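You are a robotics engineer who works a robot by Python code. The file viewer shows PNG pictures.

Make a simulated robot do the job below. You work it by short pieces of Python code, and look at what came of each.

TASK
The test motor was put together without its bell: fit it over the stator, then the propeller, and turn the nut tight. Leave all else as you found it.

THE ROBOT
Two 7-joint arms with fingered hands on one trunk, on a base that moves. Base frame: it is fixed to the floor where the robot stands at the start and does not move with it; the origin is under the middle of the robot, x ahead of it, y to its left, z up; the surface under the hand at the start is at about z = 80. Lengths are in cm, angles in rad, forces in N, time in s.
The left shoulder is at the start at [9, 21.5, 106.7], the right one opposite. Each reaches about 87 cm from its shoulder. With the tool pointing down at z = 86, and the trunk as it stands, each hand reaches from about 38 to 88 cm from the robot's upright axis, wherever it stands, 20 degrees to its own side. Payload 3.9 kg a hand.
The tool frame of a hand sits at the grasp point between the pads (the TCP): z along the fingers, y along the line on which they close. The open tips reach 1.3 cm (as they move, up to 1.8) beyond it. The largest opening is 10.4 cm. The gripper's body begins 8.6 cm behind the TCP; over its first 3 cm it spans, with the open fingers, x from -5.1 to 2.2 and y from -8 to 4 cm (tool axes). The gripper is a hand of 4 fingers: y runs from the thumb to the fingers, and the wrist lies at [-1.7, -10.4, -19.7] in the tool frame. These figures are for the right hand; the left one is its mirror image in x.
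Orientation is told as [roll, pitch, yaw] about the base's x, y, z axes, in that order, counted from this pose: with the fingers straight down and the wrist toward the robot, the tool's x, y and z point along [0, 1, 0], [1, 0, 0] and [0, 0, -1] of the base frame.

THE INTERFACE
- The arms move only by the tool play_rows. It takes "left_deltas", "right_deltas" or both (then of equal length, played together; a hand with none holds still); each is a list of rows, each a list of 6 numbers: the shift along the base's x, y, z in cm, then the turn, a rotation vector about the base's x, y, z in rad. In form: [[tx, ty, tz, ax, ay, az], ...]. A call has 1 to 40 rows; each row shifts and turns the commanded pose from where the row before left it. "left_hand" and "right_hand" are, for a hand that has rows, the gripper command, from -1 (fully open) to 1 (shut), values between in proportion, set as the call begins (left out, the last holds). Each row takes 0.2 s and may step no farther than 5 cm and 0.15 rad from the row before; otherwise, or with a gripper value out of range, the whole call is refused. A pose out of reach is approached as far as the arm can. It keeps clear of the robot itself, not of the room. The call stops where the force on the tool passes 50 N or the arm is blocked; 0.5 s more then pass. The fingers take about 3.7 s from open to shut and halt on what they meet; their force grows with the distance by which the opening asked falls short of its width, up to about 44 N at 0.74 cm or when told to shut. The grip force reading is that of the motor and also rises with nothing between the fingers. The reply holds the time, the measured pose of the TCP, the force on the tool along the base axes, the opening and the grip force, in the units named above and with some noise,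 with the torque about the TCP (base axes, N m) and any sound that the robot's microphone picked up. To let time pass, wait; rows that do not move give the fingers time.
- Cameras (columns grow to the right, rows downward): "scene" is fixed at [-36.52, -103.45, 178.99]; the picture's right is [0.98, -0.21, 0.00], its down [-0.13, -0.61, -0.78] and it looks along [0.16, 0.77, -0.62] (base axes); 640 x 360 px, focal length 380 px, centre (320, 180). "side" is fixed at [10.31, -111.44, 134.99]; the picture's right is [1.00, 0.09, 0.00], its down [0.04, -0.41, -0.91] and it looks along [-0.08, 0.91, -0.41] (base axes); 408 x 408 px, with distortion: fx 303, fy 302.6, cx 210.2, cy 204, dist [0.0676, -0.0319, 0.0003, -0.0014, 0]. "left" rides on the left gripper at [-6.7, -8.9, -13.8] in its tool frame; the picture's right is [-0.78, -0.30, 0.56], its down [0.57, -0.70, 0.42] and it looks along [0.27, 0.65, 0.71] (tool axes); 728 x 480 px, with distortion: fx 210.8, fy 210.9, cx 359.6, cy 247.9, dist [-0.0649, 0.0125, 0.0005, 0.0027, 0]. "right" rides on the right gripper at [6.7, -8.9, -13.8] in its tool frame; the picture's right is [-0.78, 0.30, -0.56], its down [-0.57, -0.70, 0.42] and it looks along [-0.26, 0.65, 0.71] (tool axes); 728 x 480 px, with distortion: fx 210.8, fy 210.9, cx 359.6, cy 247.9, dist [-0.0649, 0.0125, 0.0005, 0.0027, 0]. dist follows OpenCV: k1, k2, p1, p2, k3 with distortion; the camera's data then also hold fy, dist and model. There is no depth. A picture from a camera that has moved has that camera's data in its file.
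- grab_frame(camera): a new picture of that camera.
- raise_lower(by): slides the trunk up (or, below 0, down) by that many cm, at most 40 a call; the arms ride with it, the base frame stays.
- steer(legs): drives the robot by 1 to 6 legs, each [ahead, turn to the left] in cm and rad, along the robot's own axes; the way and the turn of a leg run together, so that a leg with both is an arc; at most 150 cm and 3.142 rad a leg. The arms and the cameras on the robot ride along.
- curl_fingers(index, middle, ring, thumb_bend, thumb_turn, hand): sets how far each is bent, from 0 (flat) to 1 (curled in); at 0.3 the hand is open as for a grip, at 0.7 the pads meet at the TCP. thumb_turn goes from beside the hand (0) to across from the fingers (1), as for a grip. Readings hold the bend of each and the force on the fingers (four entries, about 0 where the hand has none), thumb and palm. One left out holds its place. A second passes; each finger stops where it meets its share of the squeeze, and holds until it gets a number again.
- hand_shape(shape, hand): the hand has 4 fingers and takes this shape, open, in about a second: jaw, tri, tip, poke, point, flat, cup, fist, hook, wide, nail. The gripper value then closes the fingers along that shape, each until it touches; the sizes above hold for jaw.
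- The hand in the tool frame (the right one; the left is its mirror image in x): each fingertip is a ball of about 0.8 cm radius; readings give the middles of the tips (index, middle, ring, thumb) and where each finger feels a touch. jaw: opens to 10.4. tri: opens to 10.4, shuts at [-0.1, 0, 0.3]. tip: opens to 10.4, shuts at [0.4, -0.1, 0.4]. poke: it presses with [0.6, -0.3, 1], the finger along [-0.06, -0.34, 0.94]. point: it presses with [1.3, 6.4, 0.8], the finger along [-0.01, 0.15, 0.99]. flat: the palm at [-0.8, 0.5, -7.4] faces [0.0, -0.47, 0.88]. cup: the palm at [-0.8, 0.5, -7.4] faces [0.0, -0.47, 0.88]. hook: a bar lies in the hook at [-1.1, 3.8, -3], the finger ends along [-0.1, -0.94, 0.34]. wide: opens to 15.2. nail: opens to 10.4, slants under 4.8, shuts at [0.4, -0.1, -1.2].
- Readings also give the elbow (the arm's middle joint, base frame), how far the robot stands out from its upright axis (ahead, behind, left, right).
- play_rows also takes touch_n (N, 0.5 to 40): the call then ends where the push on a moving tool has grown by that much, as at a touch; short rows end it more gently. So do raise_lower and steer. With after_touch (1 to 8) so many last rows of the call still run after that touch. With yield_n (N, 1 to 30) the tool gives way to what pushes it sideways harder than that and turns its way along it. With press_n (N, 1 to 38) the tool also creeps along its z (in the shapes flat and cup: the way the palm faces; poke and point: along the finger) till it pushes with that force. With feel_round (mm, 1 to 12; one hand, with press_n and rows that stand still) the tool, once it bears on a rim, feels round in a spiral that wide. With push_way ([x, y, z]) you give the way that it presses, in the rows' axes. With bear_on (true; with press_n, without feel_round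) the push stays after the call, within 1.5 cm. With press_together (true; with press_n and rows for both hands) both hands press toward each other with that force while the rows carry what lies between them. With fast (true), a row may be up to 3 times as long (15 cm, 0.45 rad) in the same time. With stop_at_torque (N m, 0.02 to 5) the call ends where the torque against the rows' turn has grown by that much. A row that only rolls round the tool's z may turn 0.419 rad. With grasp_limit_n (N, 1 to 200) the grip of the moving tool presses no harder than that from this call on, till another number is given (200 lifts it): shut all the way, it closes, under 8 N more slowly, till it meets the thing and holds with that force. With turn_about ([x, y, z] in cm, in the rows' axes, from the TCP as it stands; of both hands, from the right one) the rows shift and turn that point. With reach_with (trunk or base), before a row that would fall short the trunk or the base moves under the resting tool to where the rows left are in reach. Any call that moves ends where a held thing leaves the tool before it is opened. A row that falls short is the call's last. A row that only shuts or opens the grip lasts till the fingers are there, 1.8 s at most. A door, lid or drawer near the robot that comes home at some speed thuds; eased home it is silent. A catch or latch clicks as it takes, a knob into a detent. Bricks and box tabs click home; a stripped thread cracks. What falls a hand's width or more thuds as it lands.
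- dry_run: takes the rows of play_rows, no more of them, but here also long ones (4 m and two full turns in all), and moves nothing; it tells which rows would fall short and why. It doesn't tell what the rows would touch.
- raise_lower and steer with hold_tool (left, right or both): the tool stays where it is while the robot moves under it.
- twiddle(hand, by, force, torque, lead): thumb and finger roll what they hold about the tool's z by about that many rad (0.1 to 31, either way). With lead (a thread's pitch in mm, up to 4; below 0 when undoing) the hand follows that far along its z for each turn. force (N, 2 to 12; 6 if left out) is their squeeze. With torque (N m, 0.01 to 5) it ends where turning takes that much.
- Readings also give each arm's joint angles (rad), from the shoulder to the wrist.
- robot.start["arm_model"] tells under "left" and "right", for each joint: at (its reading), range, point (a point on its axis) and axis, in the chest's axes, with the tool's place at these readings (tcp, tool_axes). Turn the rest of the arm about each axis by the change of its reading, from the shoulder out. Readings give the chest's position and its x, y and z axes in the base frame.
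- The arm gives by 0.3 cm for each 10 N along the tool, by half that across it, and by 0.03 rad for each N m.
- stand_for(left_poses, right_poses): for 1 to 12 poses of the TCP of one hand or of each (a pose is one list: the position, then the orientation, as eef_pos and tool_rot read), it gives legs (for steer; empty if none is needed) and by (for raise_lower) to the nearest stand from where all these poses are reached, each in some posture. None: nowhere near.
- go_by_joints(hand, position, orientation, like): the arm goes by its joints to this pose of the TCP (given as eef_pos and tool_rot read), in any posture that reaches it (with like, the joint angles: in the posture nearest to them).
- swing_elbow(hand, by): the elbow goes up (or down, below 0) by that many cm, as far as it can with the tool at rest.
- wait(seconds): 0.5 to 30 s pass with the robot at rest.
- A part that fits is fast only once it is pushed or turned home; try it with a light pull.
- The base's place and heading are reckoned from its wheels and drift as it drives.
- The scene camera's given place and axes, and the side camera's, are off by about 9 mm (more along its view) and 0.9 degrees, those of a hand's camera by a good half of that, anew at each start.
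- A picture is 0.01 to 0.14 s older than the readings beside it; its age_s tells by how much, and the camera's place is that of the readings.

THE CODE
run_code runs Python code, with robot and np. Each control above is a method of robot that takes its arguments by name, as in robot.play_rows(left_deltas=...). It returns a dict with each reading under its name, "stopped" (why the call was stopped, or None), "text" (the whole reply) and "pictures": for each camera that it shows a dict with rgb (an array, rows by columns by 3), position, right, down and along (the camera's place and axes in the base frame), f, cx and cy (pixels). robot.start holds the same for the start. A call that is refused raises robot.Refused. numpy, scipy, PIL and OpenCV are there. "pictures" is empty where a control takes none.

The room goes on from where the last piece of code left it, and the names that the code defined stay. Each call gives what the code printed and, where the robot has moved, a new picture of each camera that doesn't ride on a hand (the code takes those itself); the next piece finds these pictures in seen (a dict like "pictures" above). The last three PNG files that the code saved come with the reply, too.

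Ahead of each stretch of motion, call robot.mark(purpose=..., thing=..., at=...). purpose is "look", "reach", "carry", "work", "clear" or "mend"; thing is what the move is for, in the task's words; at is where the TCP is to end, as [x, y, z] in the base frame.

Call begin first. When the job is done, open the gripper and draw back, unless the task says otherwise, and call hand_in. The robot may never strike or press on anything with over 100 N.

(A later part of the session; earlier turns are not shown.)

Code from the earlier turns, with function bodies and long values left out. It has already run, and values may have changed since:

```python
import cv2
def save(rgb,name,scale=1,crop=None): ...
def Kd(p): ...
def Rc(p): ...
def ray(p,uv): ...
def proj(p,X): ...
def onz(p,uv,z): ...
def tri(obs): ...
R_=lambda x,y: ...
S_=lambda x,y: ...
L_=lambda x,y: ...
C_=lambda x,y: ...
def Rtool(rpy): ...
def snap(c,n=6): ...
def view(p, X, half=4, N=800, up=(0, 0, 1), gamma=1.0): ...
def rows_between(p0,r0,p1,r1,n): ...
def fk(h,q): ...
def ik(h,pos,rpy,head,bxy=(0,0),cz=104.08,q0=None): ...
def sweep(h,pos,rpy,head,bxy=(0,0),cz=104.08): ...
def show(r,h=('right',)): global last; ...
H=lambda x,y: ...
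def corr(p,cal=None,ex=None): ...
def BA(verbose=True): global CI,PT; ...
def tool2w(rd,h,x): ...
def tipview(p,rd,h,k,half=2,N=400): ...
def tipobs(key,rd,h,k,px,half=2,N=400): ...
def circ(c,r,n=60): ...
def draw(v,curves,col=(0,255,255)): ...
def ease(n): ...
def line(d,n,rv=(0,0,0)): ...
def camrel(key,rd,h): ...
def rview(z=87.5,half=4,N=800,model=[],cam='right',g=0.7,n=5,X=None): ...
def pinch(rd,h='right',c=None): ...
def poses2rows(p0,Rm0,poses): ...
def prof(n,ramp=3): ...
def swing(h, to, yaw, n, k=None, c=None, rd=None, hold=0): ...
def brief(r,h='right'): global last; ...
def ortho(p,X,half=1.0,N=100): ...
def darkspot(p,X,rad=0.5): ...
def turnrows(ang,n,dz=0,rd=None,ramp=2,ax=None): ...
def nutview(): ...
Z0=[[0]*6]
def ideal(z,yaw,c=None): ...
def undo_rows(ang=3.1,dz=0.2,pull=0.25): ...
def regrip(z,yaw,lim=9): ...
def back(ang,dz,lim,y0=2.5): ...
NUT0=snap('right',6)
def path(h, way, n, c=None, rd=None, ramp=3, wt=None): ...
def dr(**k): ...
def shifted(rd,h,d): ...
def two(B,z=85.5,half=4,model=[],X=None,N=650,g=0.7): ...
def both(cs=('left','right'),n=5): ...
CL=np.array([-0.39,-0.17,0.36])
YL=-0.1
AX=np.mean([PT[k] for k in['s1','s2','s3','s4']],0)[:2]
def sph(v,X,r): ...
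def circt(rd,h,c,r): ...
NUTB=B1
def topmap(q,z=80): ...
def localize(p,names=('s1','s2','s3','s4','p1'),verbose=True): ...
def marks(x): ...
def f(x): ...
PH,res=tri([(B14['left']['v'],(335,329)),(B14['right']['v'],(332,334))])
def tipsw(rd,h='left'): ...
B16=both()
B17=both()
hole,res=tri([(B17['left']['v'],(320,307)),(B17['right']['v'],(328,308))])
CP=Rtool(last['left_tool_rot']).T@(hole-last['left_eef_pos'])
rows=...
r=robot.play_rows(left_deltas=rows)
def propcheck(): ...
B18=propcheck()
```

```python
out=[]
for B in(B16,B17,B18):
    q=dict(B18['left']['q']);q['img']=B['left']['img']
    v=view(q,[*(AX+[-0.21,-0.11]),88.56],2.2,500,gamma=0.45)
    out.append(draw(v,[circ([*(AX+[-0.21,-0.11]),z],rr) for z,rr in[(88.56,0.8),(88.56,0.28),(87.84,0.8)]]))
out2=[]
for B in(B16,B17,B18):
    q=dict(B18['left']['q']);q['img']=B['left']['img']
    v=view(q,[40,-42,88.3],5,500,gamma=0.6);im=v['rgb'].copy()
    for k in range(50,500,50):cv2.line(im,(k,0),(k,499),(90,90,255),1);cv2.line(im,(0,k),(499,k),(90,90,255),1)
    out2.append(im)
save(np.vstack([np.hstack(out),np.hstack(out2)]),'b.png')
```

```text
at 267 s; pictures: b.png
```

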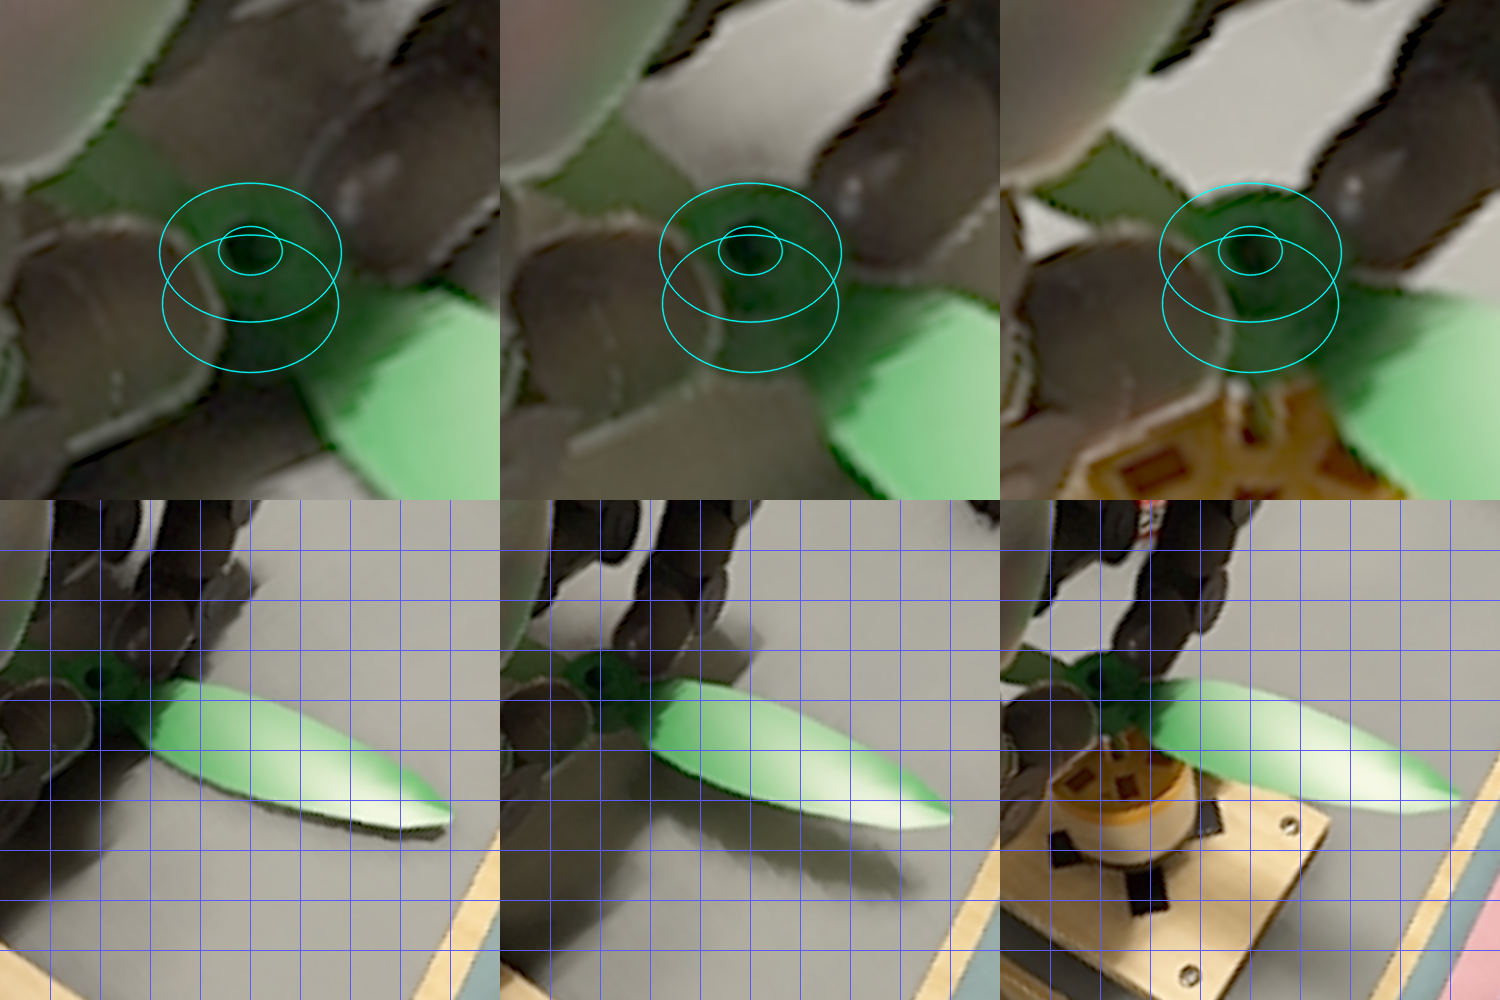

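```python
r=robot.play_rows(left_deltas=[[0.05,0.03,-0.15,0,0,0]]*2);brief(r,'left');print(pinch(r,'left',CP))
B19=propcheck()
```

```text
t267.1 stop=None pinch=[ 40.75 -38.58  86.79] rot=[-0.002, 0.006, -0.106] F=[0.2, 0.0, -0.5] mF=None M=[0.01, 0.01, -0.01] w=1.13 ff=[3.8, 0.0, 0.0, 0.0, 3.8, 0.1] tips=[-0.83, 1.07, -1.17],[-0.08, -1.61, -1.36] touch=[[-0.61, 0.51, -1.14], None, None, [-0.46, -1.06, -1.21]] touchmid=[ 40.57 -38.7   88.33] 
[ 40.862 -38.299  88.21 ]
['s2', 's3', 'p1'] [ 0.012  0.024  0.062  0.    -0.001 -0.   ] [-0.1 -0.  -0.   0.2  0.1 -0.2]
['s1', 's2', 's3'] [ 0.019  0.043  0.03   0.001 -0.    -0.   ] [ 0.3 -0.   0.1 -0.  -0.2 -0. ]
at 267 s; pictures: scene, side, a.png
```

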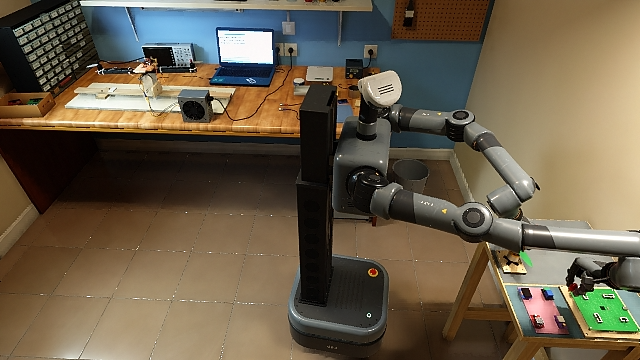

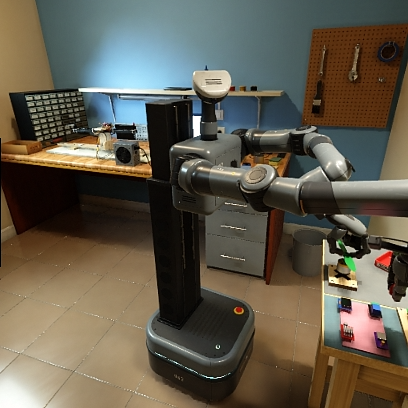

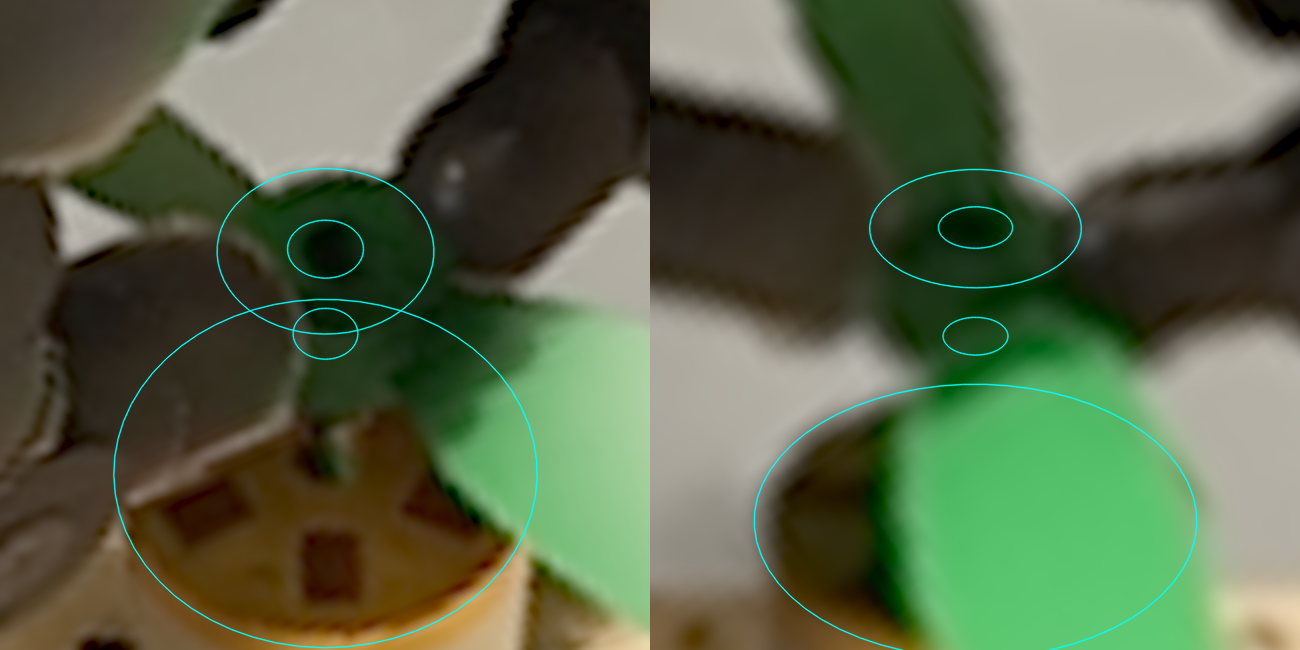

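```python
r=robot.play_rows(left_deltas=[[0.06,0.07,-0.08,0,0,0]]+[[0,0,-0.11,0,0,0]]*7,touch_n=2.2);brief(r,'left');print(pinch(r,'left',CP))
B20=propcheck()
```

```text
t268.6 stop=stopped in row 5 (left hand): the force on the tool changed by as much as was asked; the commanded pose now lies on the row's line, as far along as the tool got pinch=[ 40.75 -38.52  86.58] rot=[-0.002, 0.006, -0.106] F=[0.1, -0.3, 0.3] mF=None M=[-0.01, 0.0, 0.0] w=1.17 ff=[4.1, 0.1, 0.0, 0.0, 4.1, 0.0] tips=[-0.83, 1.07, -1.17],[-0.08, -1.61, -1.36] touch=[[-0.52, 0.5, -1.03], None, None, [-0.26, -1.0, -1.32]] touchmid=[ 40.61 -38.5   88.12] {'stopped in row 5 (left hand)': "the force on the tool changed by as much as was asked; the commanded pose now lies on the row's line, as far along as the tool got"}
[ 40.862 -38.239  88.   ]
['s2', 's3', 'p1'] [ 0.032 -0.073  0.078 -0.001 -0.001 -0.001] [-0.  -0.1 -0.   0.1  0.1 -0.3]
['s1', 's2', 's3'] [ 0.02   0.04   0.031  0.001 -0.    -0.   ] [ 0.4 -0.   0.   0.  -0.2 -0.1]
at 269 s; pictures: scene, side, a.png
```

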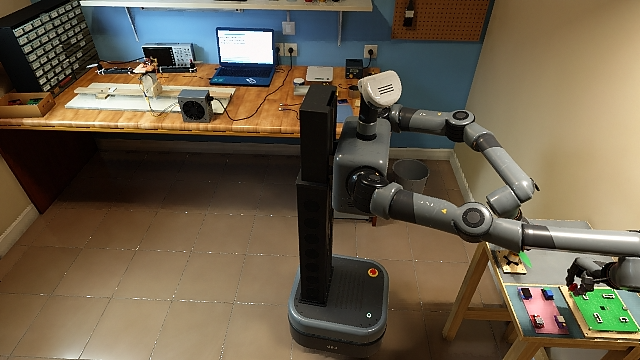

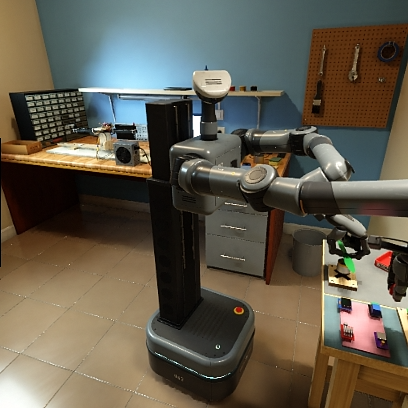

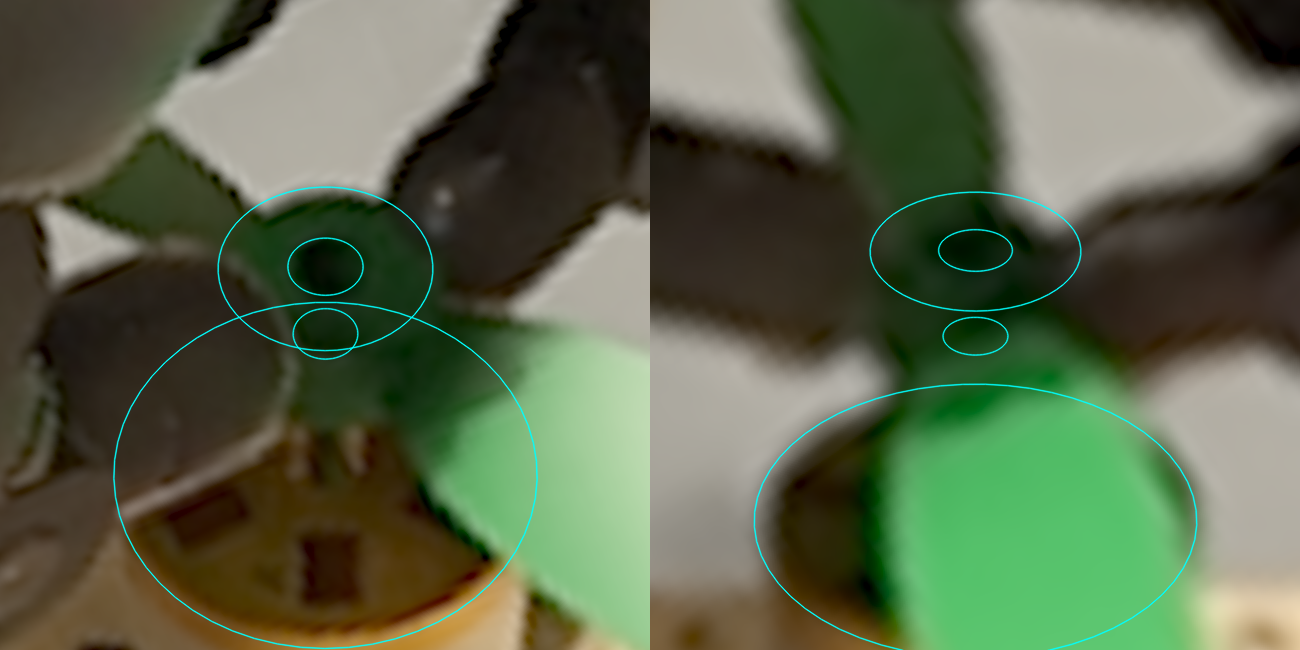

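```python
r=robot.play_rows(left_deltas=[[0.04,0.0,0,0,0,0],[0.03,0.0,-0.05,0,0,0]]+[[0,0,-0.1,0,0,0]]*7,touch_n=2.5);brief(r,'left');print(pinch(r,'left',CP))
B20=propcheck()
```

```text
t270.7 stop=None pinch=[ 40.86 -38.43  85.71] rot=[-0.002, 0.006, -0.106] F=[-0.9, 0.8, 0.9] mF=None M=[-0.03, -0.01, 0.0] w=1.16 ff=[3.3, 0.1, 0.0, 0.1, 4.1, 0.1] tips=[-0.83, 1.07, -1.17],[-0.08, -1.61, -1.36] touch=[[-0.57, 0.57, -1.12], None, None, [-0.33, -1.0, -1.41]] touchmid=[ 40.75 -38.47  87.34] 
[ 40.972 -38.149  87.13 ]
['s2', 'p1'] [ 0.052 -0.002  0.095 -0.    -0.001 -0.   ] [-0.1  0.   0.  -0.1]
['s1', 's2', 's3'] [ 0.017  0.041  0.025  0.001 -0.    -0.   ] [ 0.5  0.1 -0.  -0.  -0.2 -0.1]
at 271 s; pictures: scene, side, a.png
```

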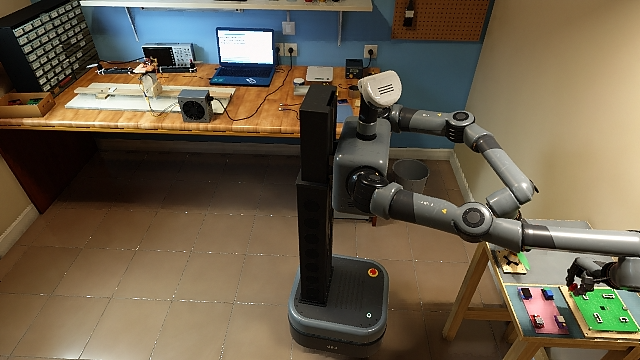

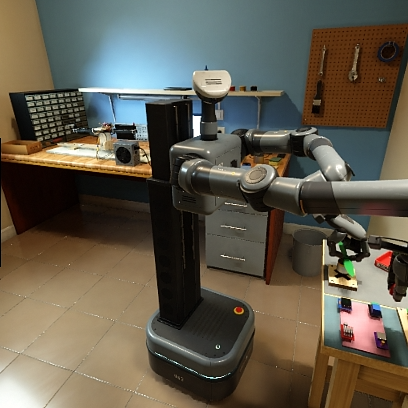

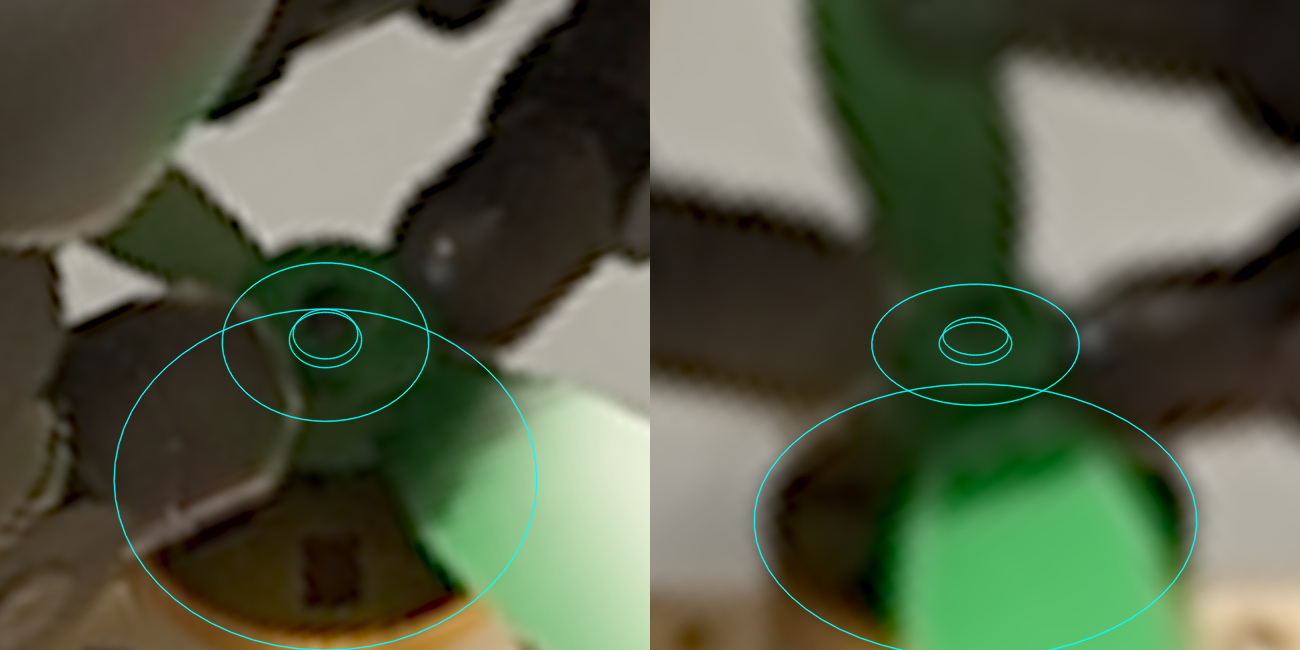

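```python
r=robot.play_rows(left_deltas=[[-0.02,-0.02,-0.12,0,0,0]]+[[0,0,-0.16,0,0,0]]*10,touch_n=4);brief(r,'left');print(pinch(r,'left',CP))
B21=propcheck()
```

```text
t273.1 stop=stopped in row 9 (left hand): the force on the tool changed by as much as was asked; the commanded pose now lies on the row's line, as far along as the tool got pinch=[ 41.15 -38.44  84.76] rot=[-0.004, 0.006, -0.106] F=[0.1, 1.1, 1.4] mF=None M=[-0.02, 0.01, -0.01] w=1.17 ff=[4.1, 0.0, 0.0, 0.0, 4.2, 0.0] tips=[-0.79, 0.92, -1.36],[-0.08, -1.61, -1.36] touch=[[-0.52, 0.61, -1.06], None, None, [-0.3, -0.98, -1.33]] touchmid=[ 41.07 -38.44  86.32] {'stopped in row 9 (left hand)': "the force on the tool changed by as much as was asked; the commanded pose now lies on the row's line, as far along as the tool got"}
[ 41.263 -38.157  86.18 ]
['s2', 's3', 'p1'] [ 0.002 -0.035  0.064 -0.    -0.    -0.   ] [-0.2  0.3  0.9 -1.2 -0.1 -0. ]
['s1', 's2', 's3'] [ 0.019  0.029  0.036  0.001 -0.    -0.   ] [ 0.5 -0.  -0.1 -0.  -0.1 -0. ]
at 273 s; pictures: scene, side, a.png
```

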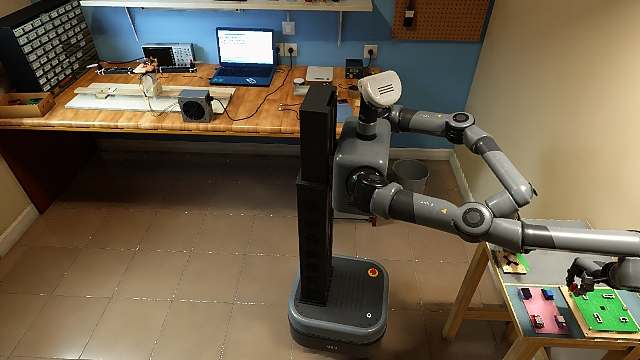

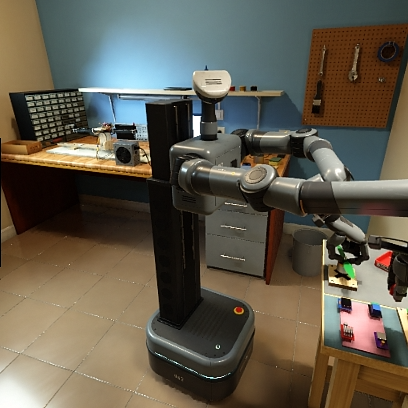

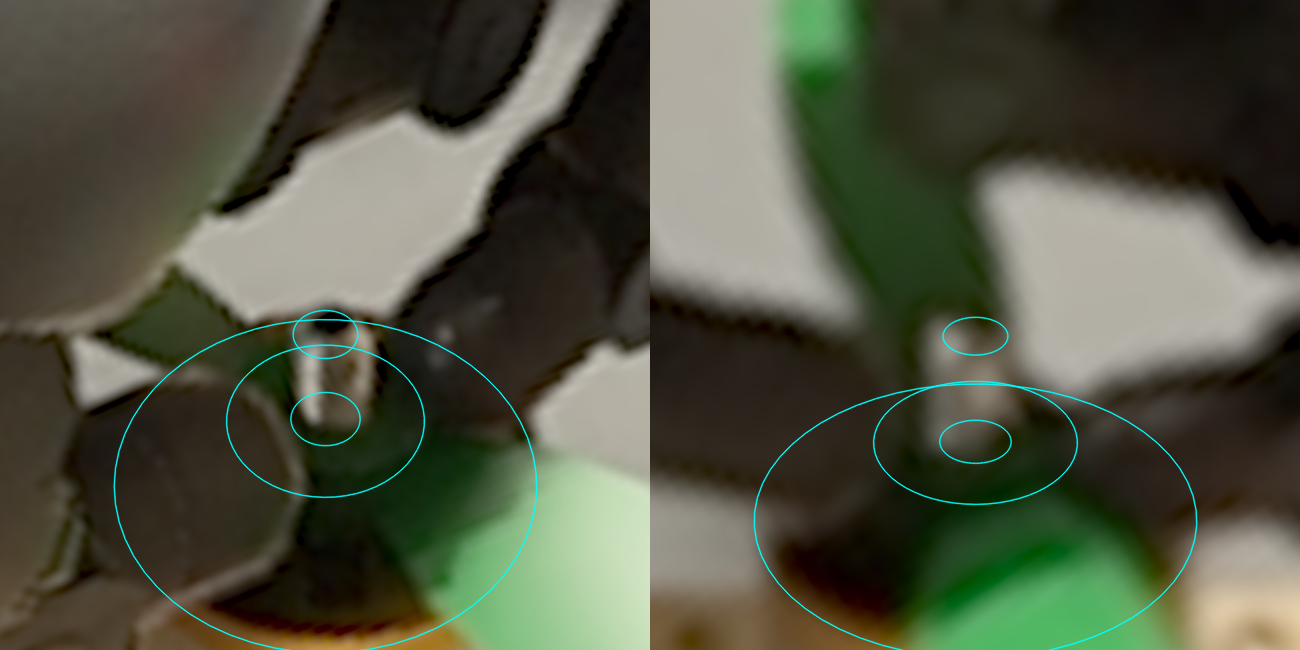

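```python
robot.mark(purpose='clear',thing='propeller',at=[46.3,-13.7,88.4])
r=robot.play_rows(left_deltas=Z0,left_hand=0.42);brief(r,'left')
p0=pinch(last,'left',CL)
rows=path('left',[[p0[0]-0.1,p0[1],87.5,YL],[41.8,-35.5,91,-0.15],[44,-25,91,-0.35],[46,-14,88,-0.5]],16,c=CL,wt=[1.8,1.6,2,2.2])
rr=path('right',[[41.2,-40,90.7,2.38],[*AX,88,2.5]],8)+turnrows(-3.1,12,0,rd=ideal(87,2.5))
print(dr(left_deltas=rows+Z0*20,right_deltas=Z0*16+rr))
r=robot.play_rows(left_deltas=rows);brief(r,'left');brief(r)
B22=both()
save(two(B22,z=85.5,half=3.5,model=[(86.2,0.78),(87.25,0.25),(85.45,1.76)]),'a.png');save(B22['left']['rgb'],'l.png',2)
out=[]
for p in(NUT0,NUTB['right'],B22['right']):
    q=dict(B22['right']['q']);q['img']=p['img'];v=view(q,pinch(last),2.5,500,gamma=0.55)
    out.append(draw(v,[circt(last,'right',[0.37,-0.2,z],rr) for z,rr in[(0.78,0.88),(-2.1,0.05)]]))
save(np.hstack(out),'b.png')
```

```text
t274.6 stop=None pinch=[ 41.16 -38.46  84.77] rot=[-0.002, 0.006, -0.106] F=[0.3, 1.2, 1.1] mF=[0.17, 0.45, 1.36] M=[0.03, 0.05, 0.0] w=3.19 ff=[0.1, 0.1, 0.0, 0.0, 1.7, 0.0] tips=[-0.84, 2.19, -1.09],[-0.03, -2.54, -1.31] touch=[None, None, None, [-0.43, -1.98, -0.48]] 
every row is in reach
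t278.4 stop=None pinch=[ 45.79 -14.16  87.85] rot=[0.0, -0.012, -0.493] F=[-0.1, -0.2, -0.3] mF=None M=[0.02, 0.01, 0.01] w=3.04 ff=[0.0, 0.0, 0.0, 0.0, 0.1, 0.0] tips=[-0.84, 2.19, -1.09],[0.01, -2.36, -1.21] touch=None 
t278.4 stop=None pinch=[ 43.91 -56.72  91.09] rot=[0.0, 0.004, 1.204] F=[0.2, 0.7, 0.2] mF=None M=[-0.01, 0.01, -0.04] w=0.86 ff=[12.0, 0.0, 0.1, 0.0, 12.0, 0.0] tips=[0.8, 1.04, 0.5],[-0.01, -1.72, 0.31] touch=[[0.67, 0.61, 0.41], None, None, [0.02, -1.08, 0.29]] touchmid=[ 43.9  -56.87  91.1 ] 
['s2', 's4', 'p1'] [-0.026 -0.012 -0.043 -0.    -0.    -0.001] [-0.1  0.2  0.3 -0.  -0.  -0.2]
['s2', 's3', 's4'] [ 0.012  0.039  0.038  0.001 -0.    -0.   ] [ 0. -0. -0. -0.  0. -0.]
at 278 s; pictures: scene, side, a.png, l.png, b.png
```

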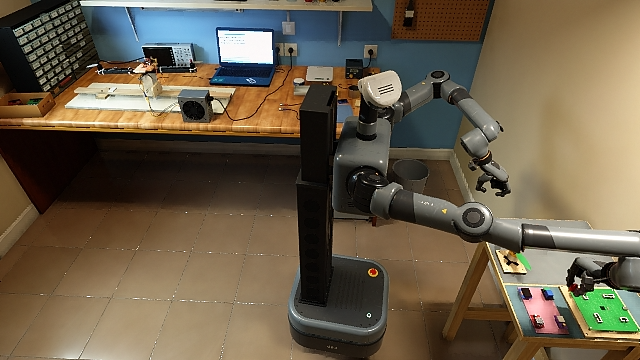

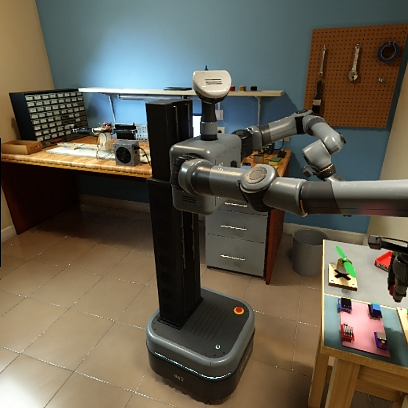

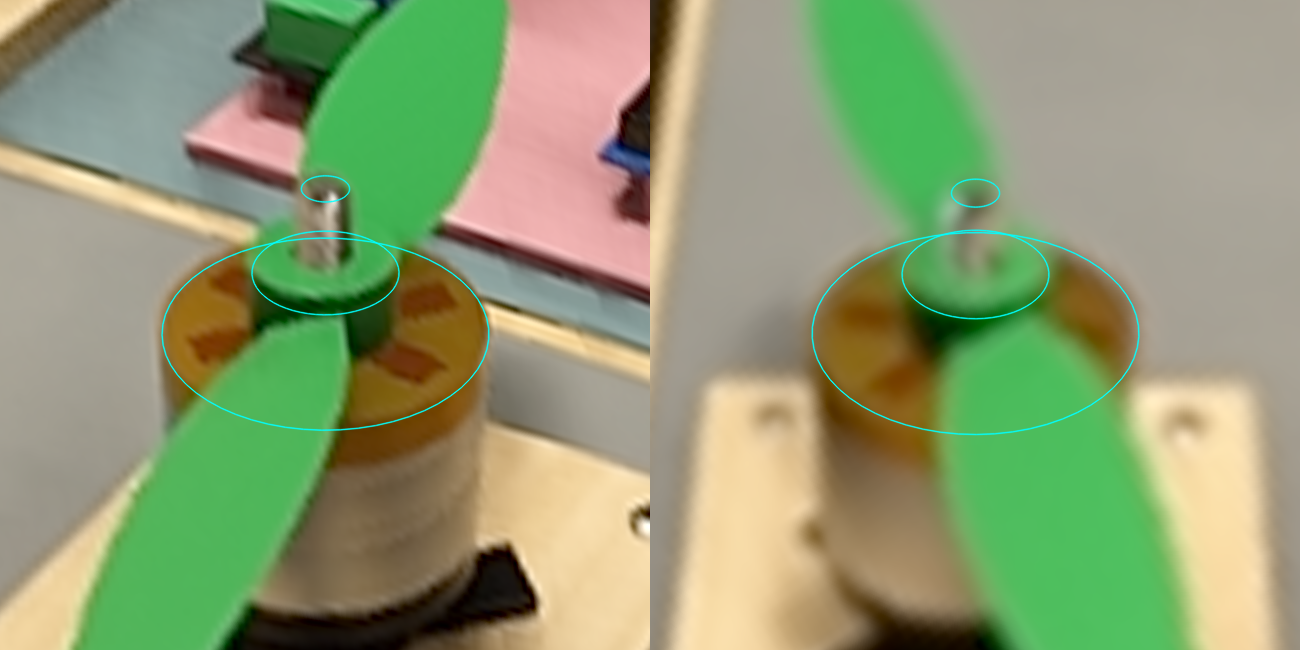

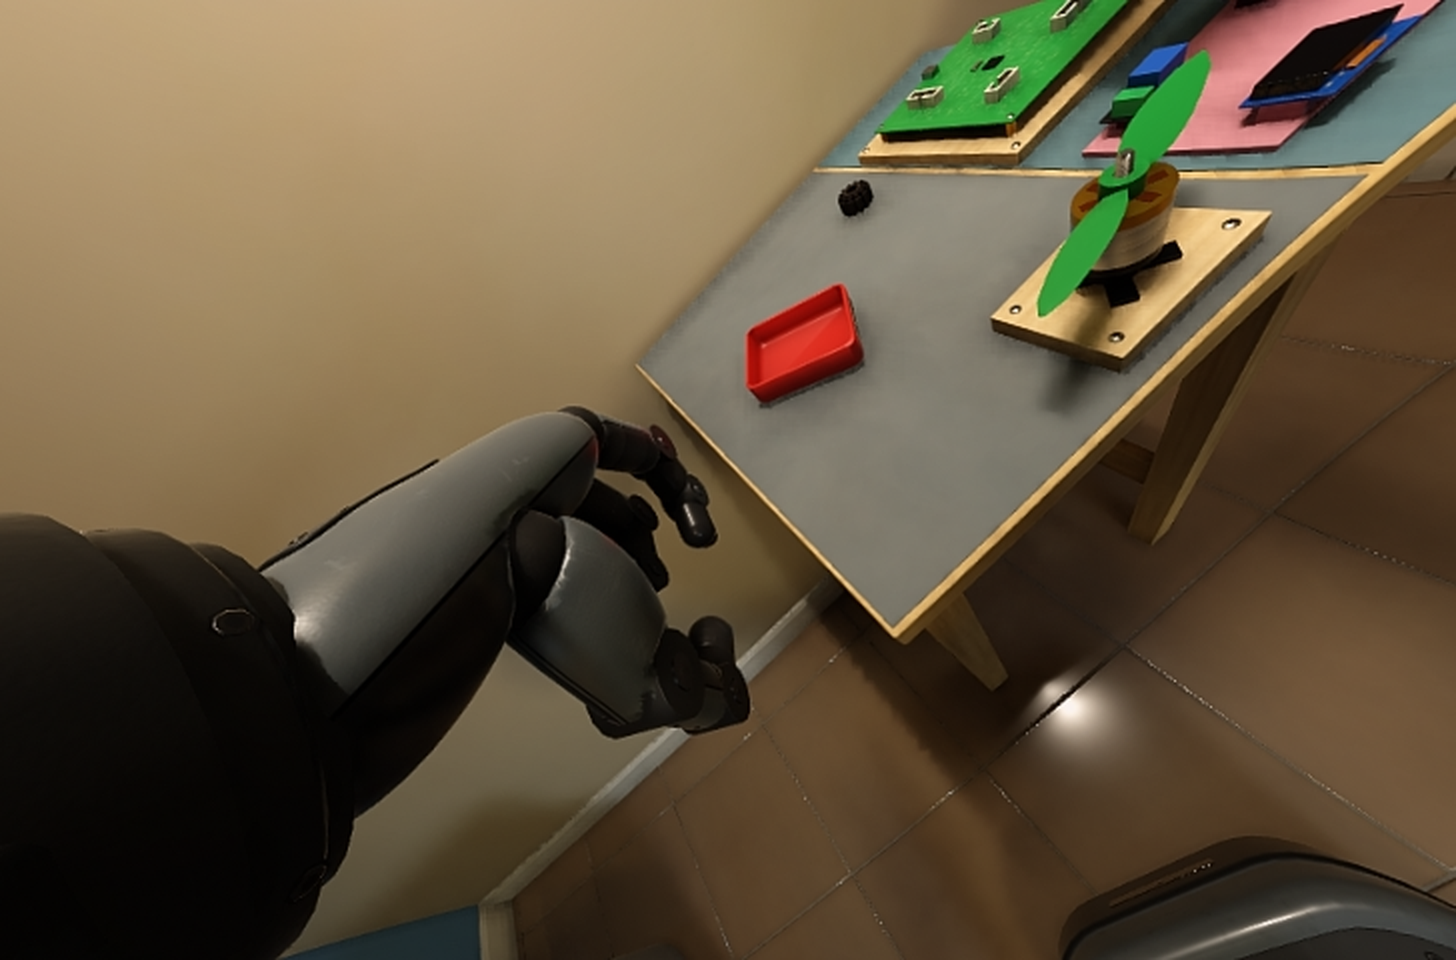

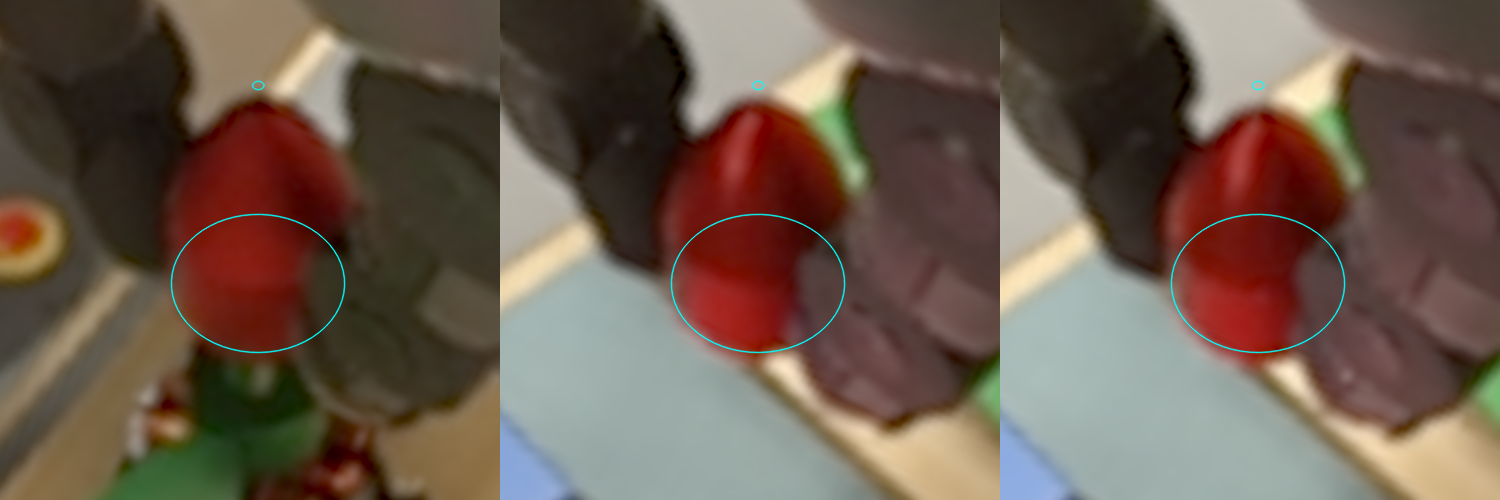

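```python
robot.mark(purpose='carry',thing='nut',at=[40.9,-37.95,87.5])
CNB=np.array([0.37,-0.2,0.85])
rows=path('right',[[41.6,-43,90.3,2.15],[40.85,-38.6,89.2,2.42],[*AX,87.9,2.45]],18,c=CNB,wt=[5,2.2,1.5])
print(np.abs(np.array(rows)[:,5]).max())
r=robot.play_rows(right_deltas=rows);brief(r);print(pinch(r,'right',CNB))
def nutcheck(z=None):
    B=both(n=6);z=pinch(last,'right',CNB)[2] if z is None else z
    save(two(B,z=87.8,half=3,g=0.55,model=[(z,0.88),(z+2.8,0.05),(87.25,0.25),(86.33,0.78)]),'a.png');return B
B23=nutcheck()
```

```text
0.11939640910057538
t282.5 stop=None pinch=[ 40.63 -38.31  88.18] rot=[-0.003, -0.003, 2.447] F=[0.5, 0.1, -0.9] mF=None M=[0.02, -0.03, 0.03] w=0.92 ff=[12.4, 0.0, 0.0, 0.1, 12.4, 0.0] tips=[0.83, 1.02, 0.42],[-0.2, -1.6, 0.21] touch=[[0.55, 0.61, 0.36], None, None, [-0.05, -1.1, 0.31]] touchmid=[ 40.83 -38.3   88.2 ] 
[ 40.717 -38.359  87.688]
['s1', 's2', 's4', 'p1'] [-0.02   0.006 -0.014 -0.     0.    -0.001] [-0.3  0.1  0.  -0.1  0.2  0.   0.  -0. ]
['s2', 's3', 's4'] [-0.147 -0.015 -0.002 -0.     0.001 -0.   ] [ 0.3  0.1 -1.3 -0.4  0.1  0.1]
at 282 s; pictures: scene, side, a.png
```

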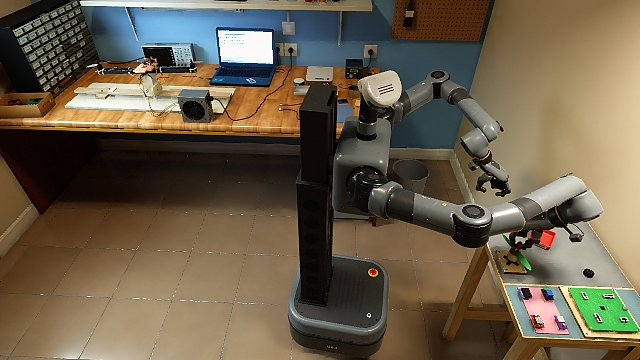

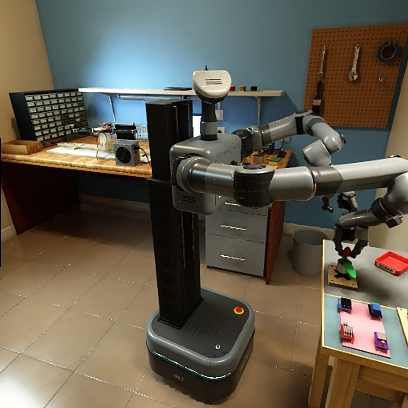

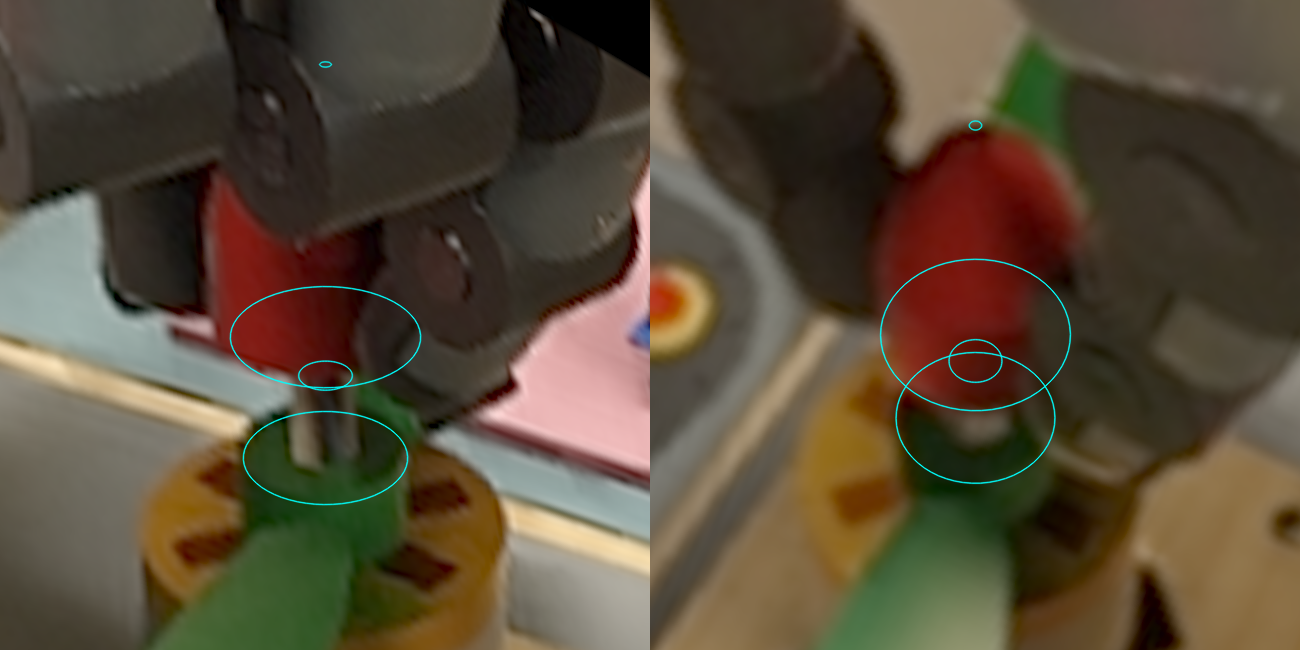

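```python
r=robot.play_rows(right_deltas=[[-0.03,0.02,-0.12,0,0,0]]+[[0,0,-0.13,0,0,0]]*10,touch_n=3);brief(r);print(pinch(r,'right',CNB))
B24=nutcheck()
```

```text
t284.6 stop=stopped in row 8 (right hand): the force on the tool changed by as much as was asked; the commanded pose now lies on the row's line, as far along as the tool got pinch=[ 40.63 -38.26  87.48] rot=[-0.003, -0.003, 2.447] F=[-1.1, 0.2, 0.8] mF=None M=[0.01, 0.0, 0.01] w=0.94 ff=[13.0, 0.1, 0.0, 0.1, 12.0, 0.1] tips=[0.87, 1.18, 0.42],[0.06, -1.6, 0.27] touch=[[0.61, 0.61, 0.44], None, None, [0.08, -1.09, 0.32]] touchmid=[ 40.76 -38.32  87.46] {'stopped in row 8 (right hand)': "the force on the tool changed by as much as was asked; the commanded pose now lies on the row's line, as far along as the tool got"}
[ 40.717 -38.309  86.988]
['s1', 's2', 's4', 'p1'] [-0.014 -0.001 -0.018 -0.     0.    -0.001] [-0.3  0.1  0.  -0.   0.3 -0.   0.  -0. ]
['s2', 's3', 's4'] [-0.086 -0.089 -0.01  -0.001  0.001 -0.001] [ 0.2  0.  -1.8 -0.8  0.   0.3]
at 285 s; pictures: scene, side, a.png
```

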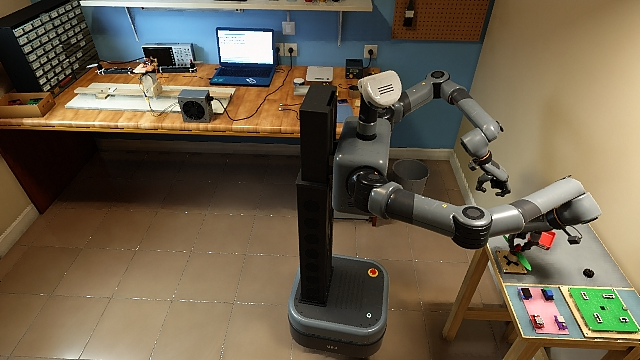

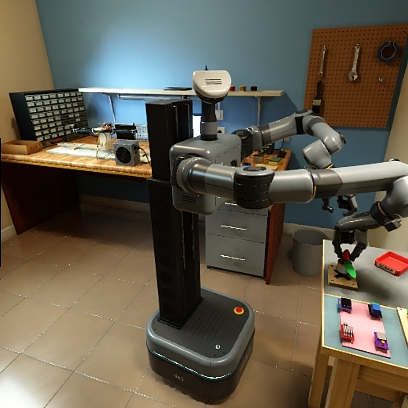

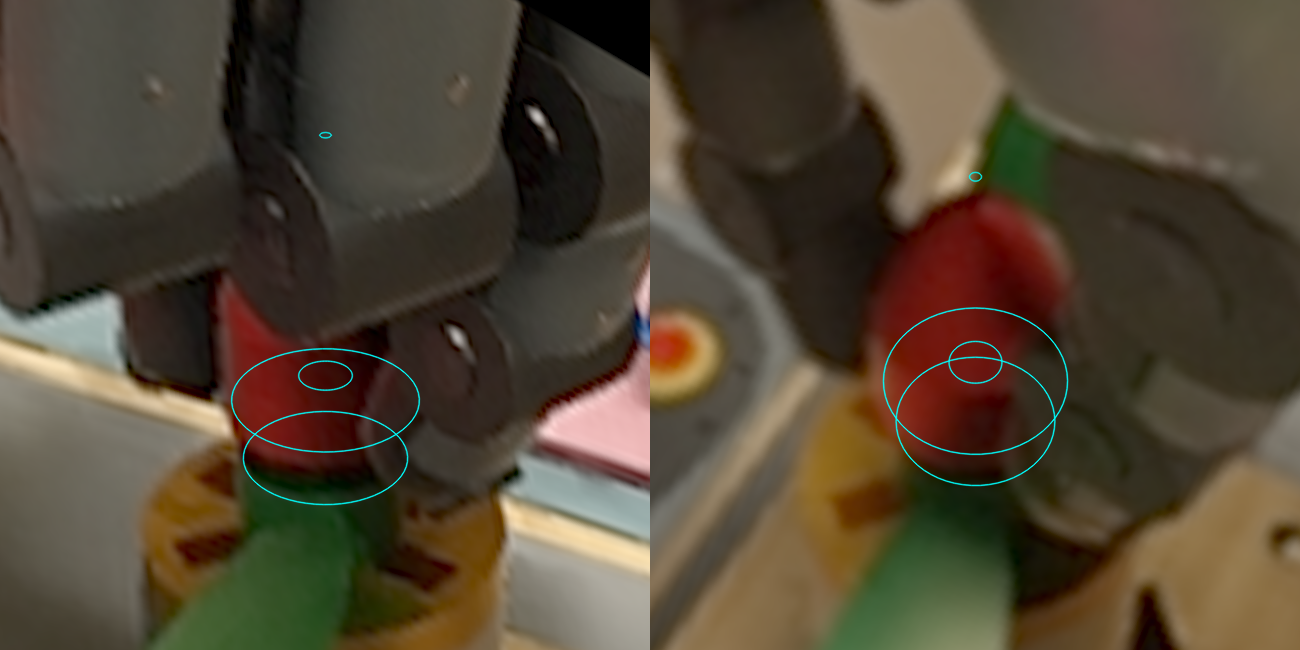

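```python
robot.mark(purpose='work',thing='nut',at=[40.75,-38.75,87.4])
AXR=np.array([40.80,-38.34])
r=robot.play_rows(right_deltas=turnrows(-3.0,24,-0.05,ramp=3),press_n=2.5,stop_at_torque=0.12);brief(r);print(pinch(r,'right',CNB))
B25=nutcheck(86.7)
```

```text
t289.9 stop=None pinch=[ 40.92 -38.23  87.19] rot=[0.003, -0.003, -0.545] F=[-1.8, 1.9, 2.8] mF=None M=[0.02, -0.01, 0.01] w=1.12 ff=[12.3, 0.0, 0.0, 0.0, 13.4, 0.0] tips=[0.8, 1.11, 0.44],[-0.15, -1.7, 0.25] touch=[[0.64, 0.47, 0.4], None, None, [0.07, -1.09, 0.2]] touchmid=[ 40.72 -38.16  87.25] 
[ 40.824 -38.199  86.701]
['s1', 's4', 'p1'] [ 0.015 -0.019  0.017 -0.001 -0.001 -0.002] [-1.9  0.3  0.5 -0.2  0.1 -0.2]
['s1', 's2', 's4'] [-0.005 -0.045  0.01  -0.001  0.    -0.001] [-1.  -1.   0.1  0.1  0.4  0.5]
at 290 s; pictures: scene, side, a.png
```

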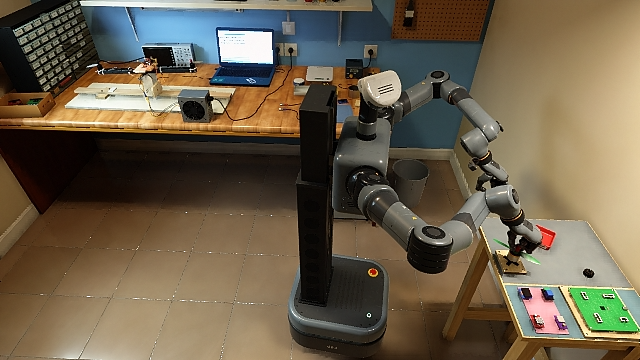

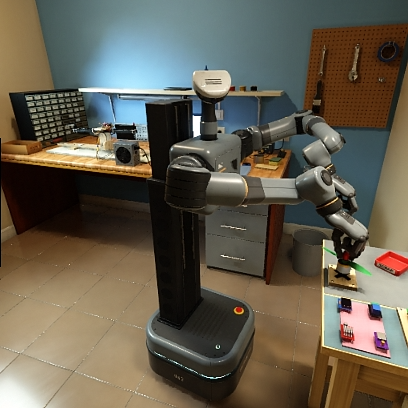

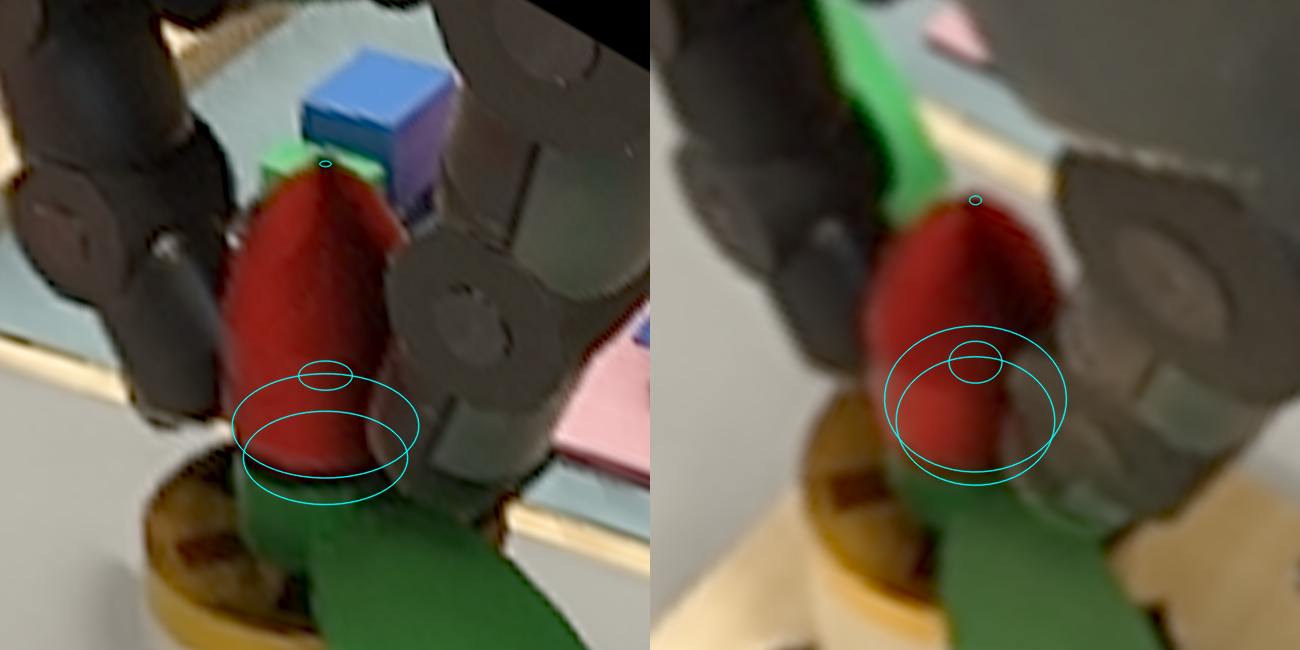

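```python
r=robot.play_rows(right_deltas=[[0,0,0.15,0,0,0]]*3+Z0*3);brief(r);print(pinch(r,'right',CNB))
QL=B24['left']['q']
def leftview(z,N=600):
    p=snap('left',5);q=dict(QL);q['img']=p['img'];v=view(q,[*AX,87.2],3,N,gamma=0.55)
    return draw(v,[circ([*AX,z],0.9),circ([*AX,z+2.8],0.05)])
q=dict(QL);q['img']=B25['left']['img'];v=view(q,[*AX,87.2],3,600,gamma=0.55)
save(np.hstack([draw(v,[circ([*AX,86.7],0.9),circ([*AX,89.5],0.05)]),leftview(86.7)]),'a.png')
```

```text
t291.3 stop=None pinch=[ 41.1  -38.44  87.38] rot=[0.002, -0.001, -0.545] F=[-2.1, 2.2, -2.3] mF=[-2.08, 2.21, -2.49] M=[-0.02, 0.0, 0.03] w=1.09 ff=[10.7, 0.0, 0.0, 0.0, 13.4, 0.1] tips=[0.8, 1.11, 0.44],[-0.13, -1.66, 0.26] touch=[[0.59, 0.45, 0.42], None, None, [0.12, -1.23, 0.34]] touchmid=[ 40.83 -38.32  87.36] 
[ 41.002 -38.409  86.891]
at 291 s; pictures: scene, side, a.png
```

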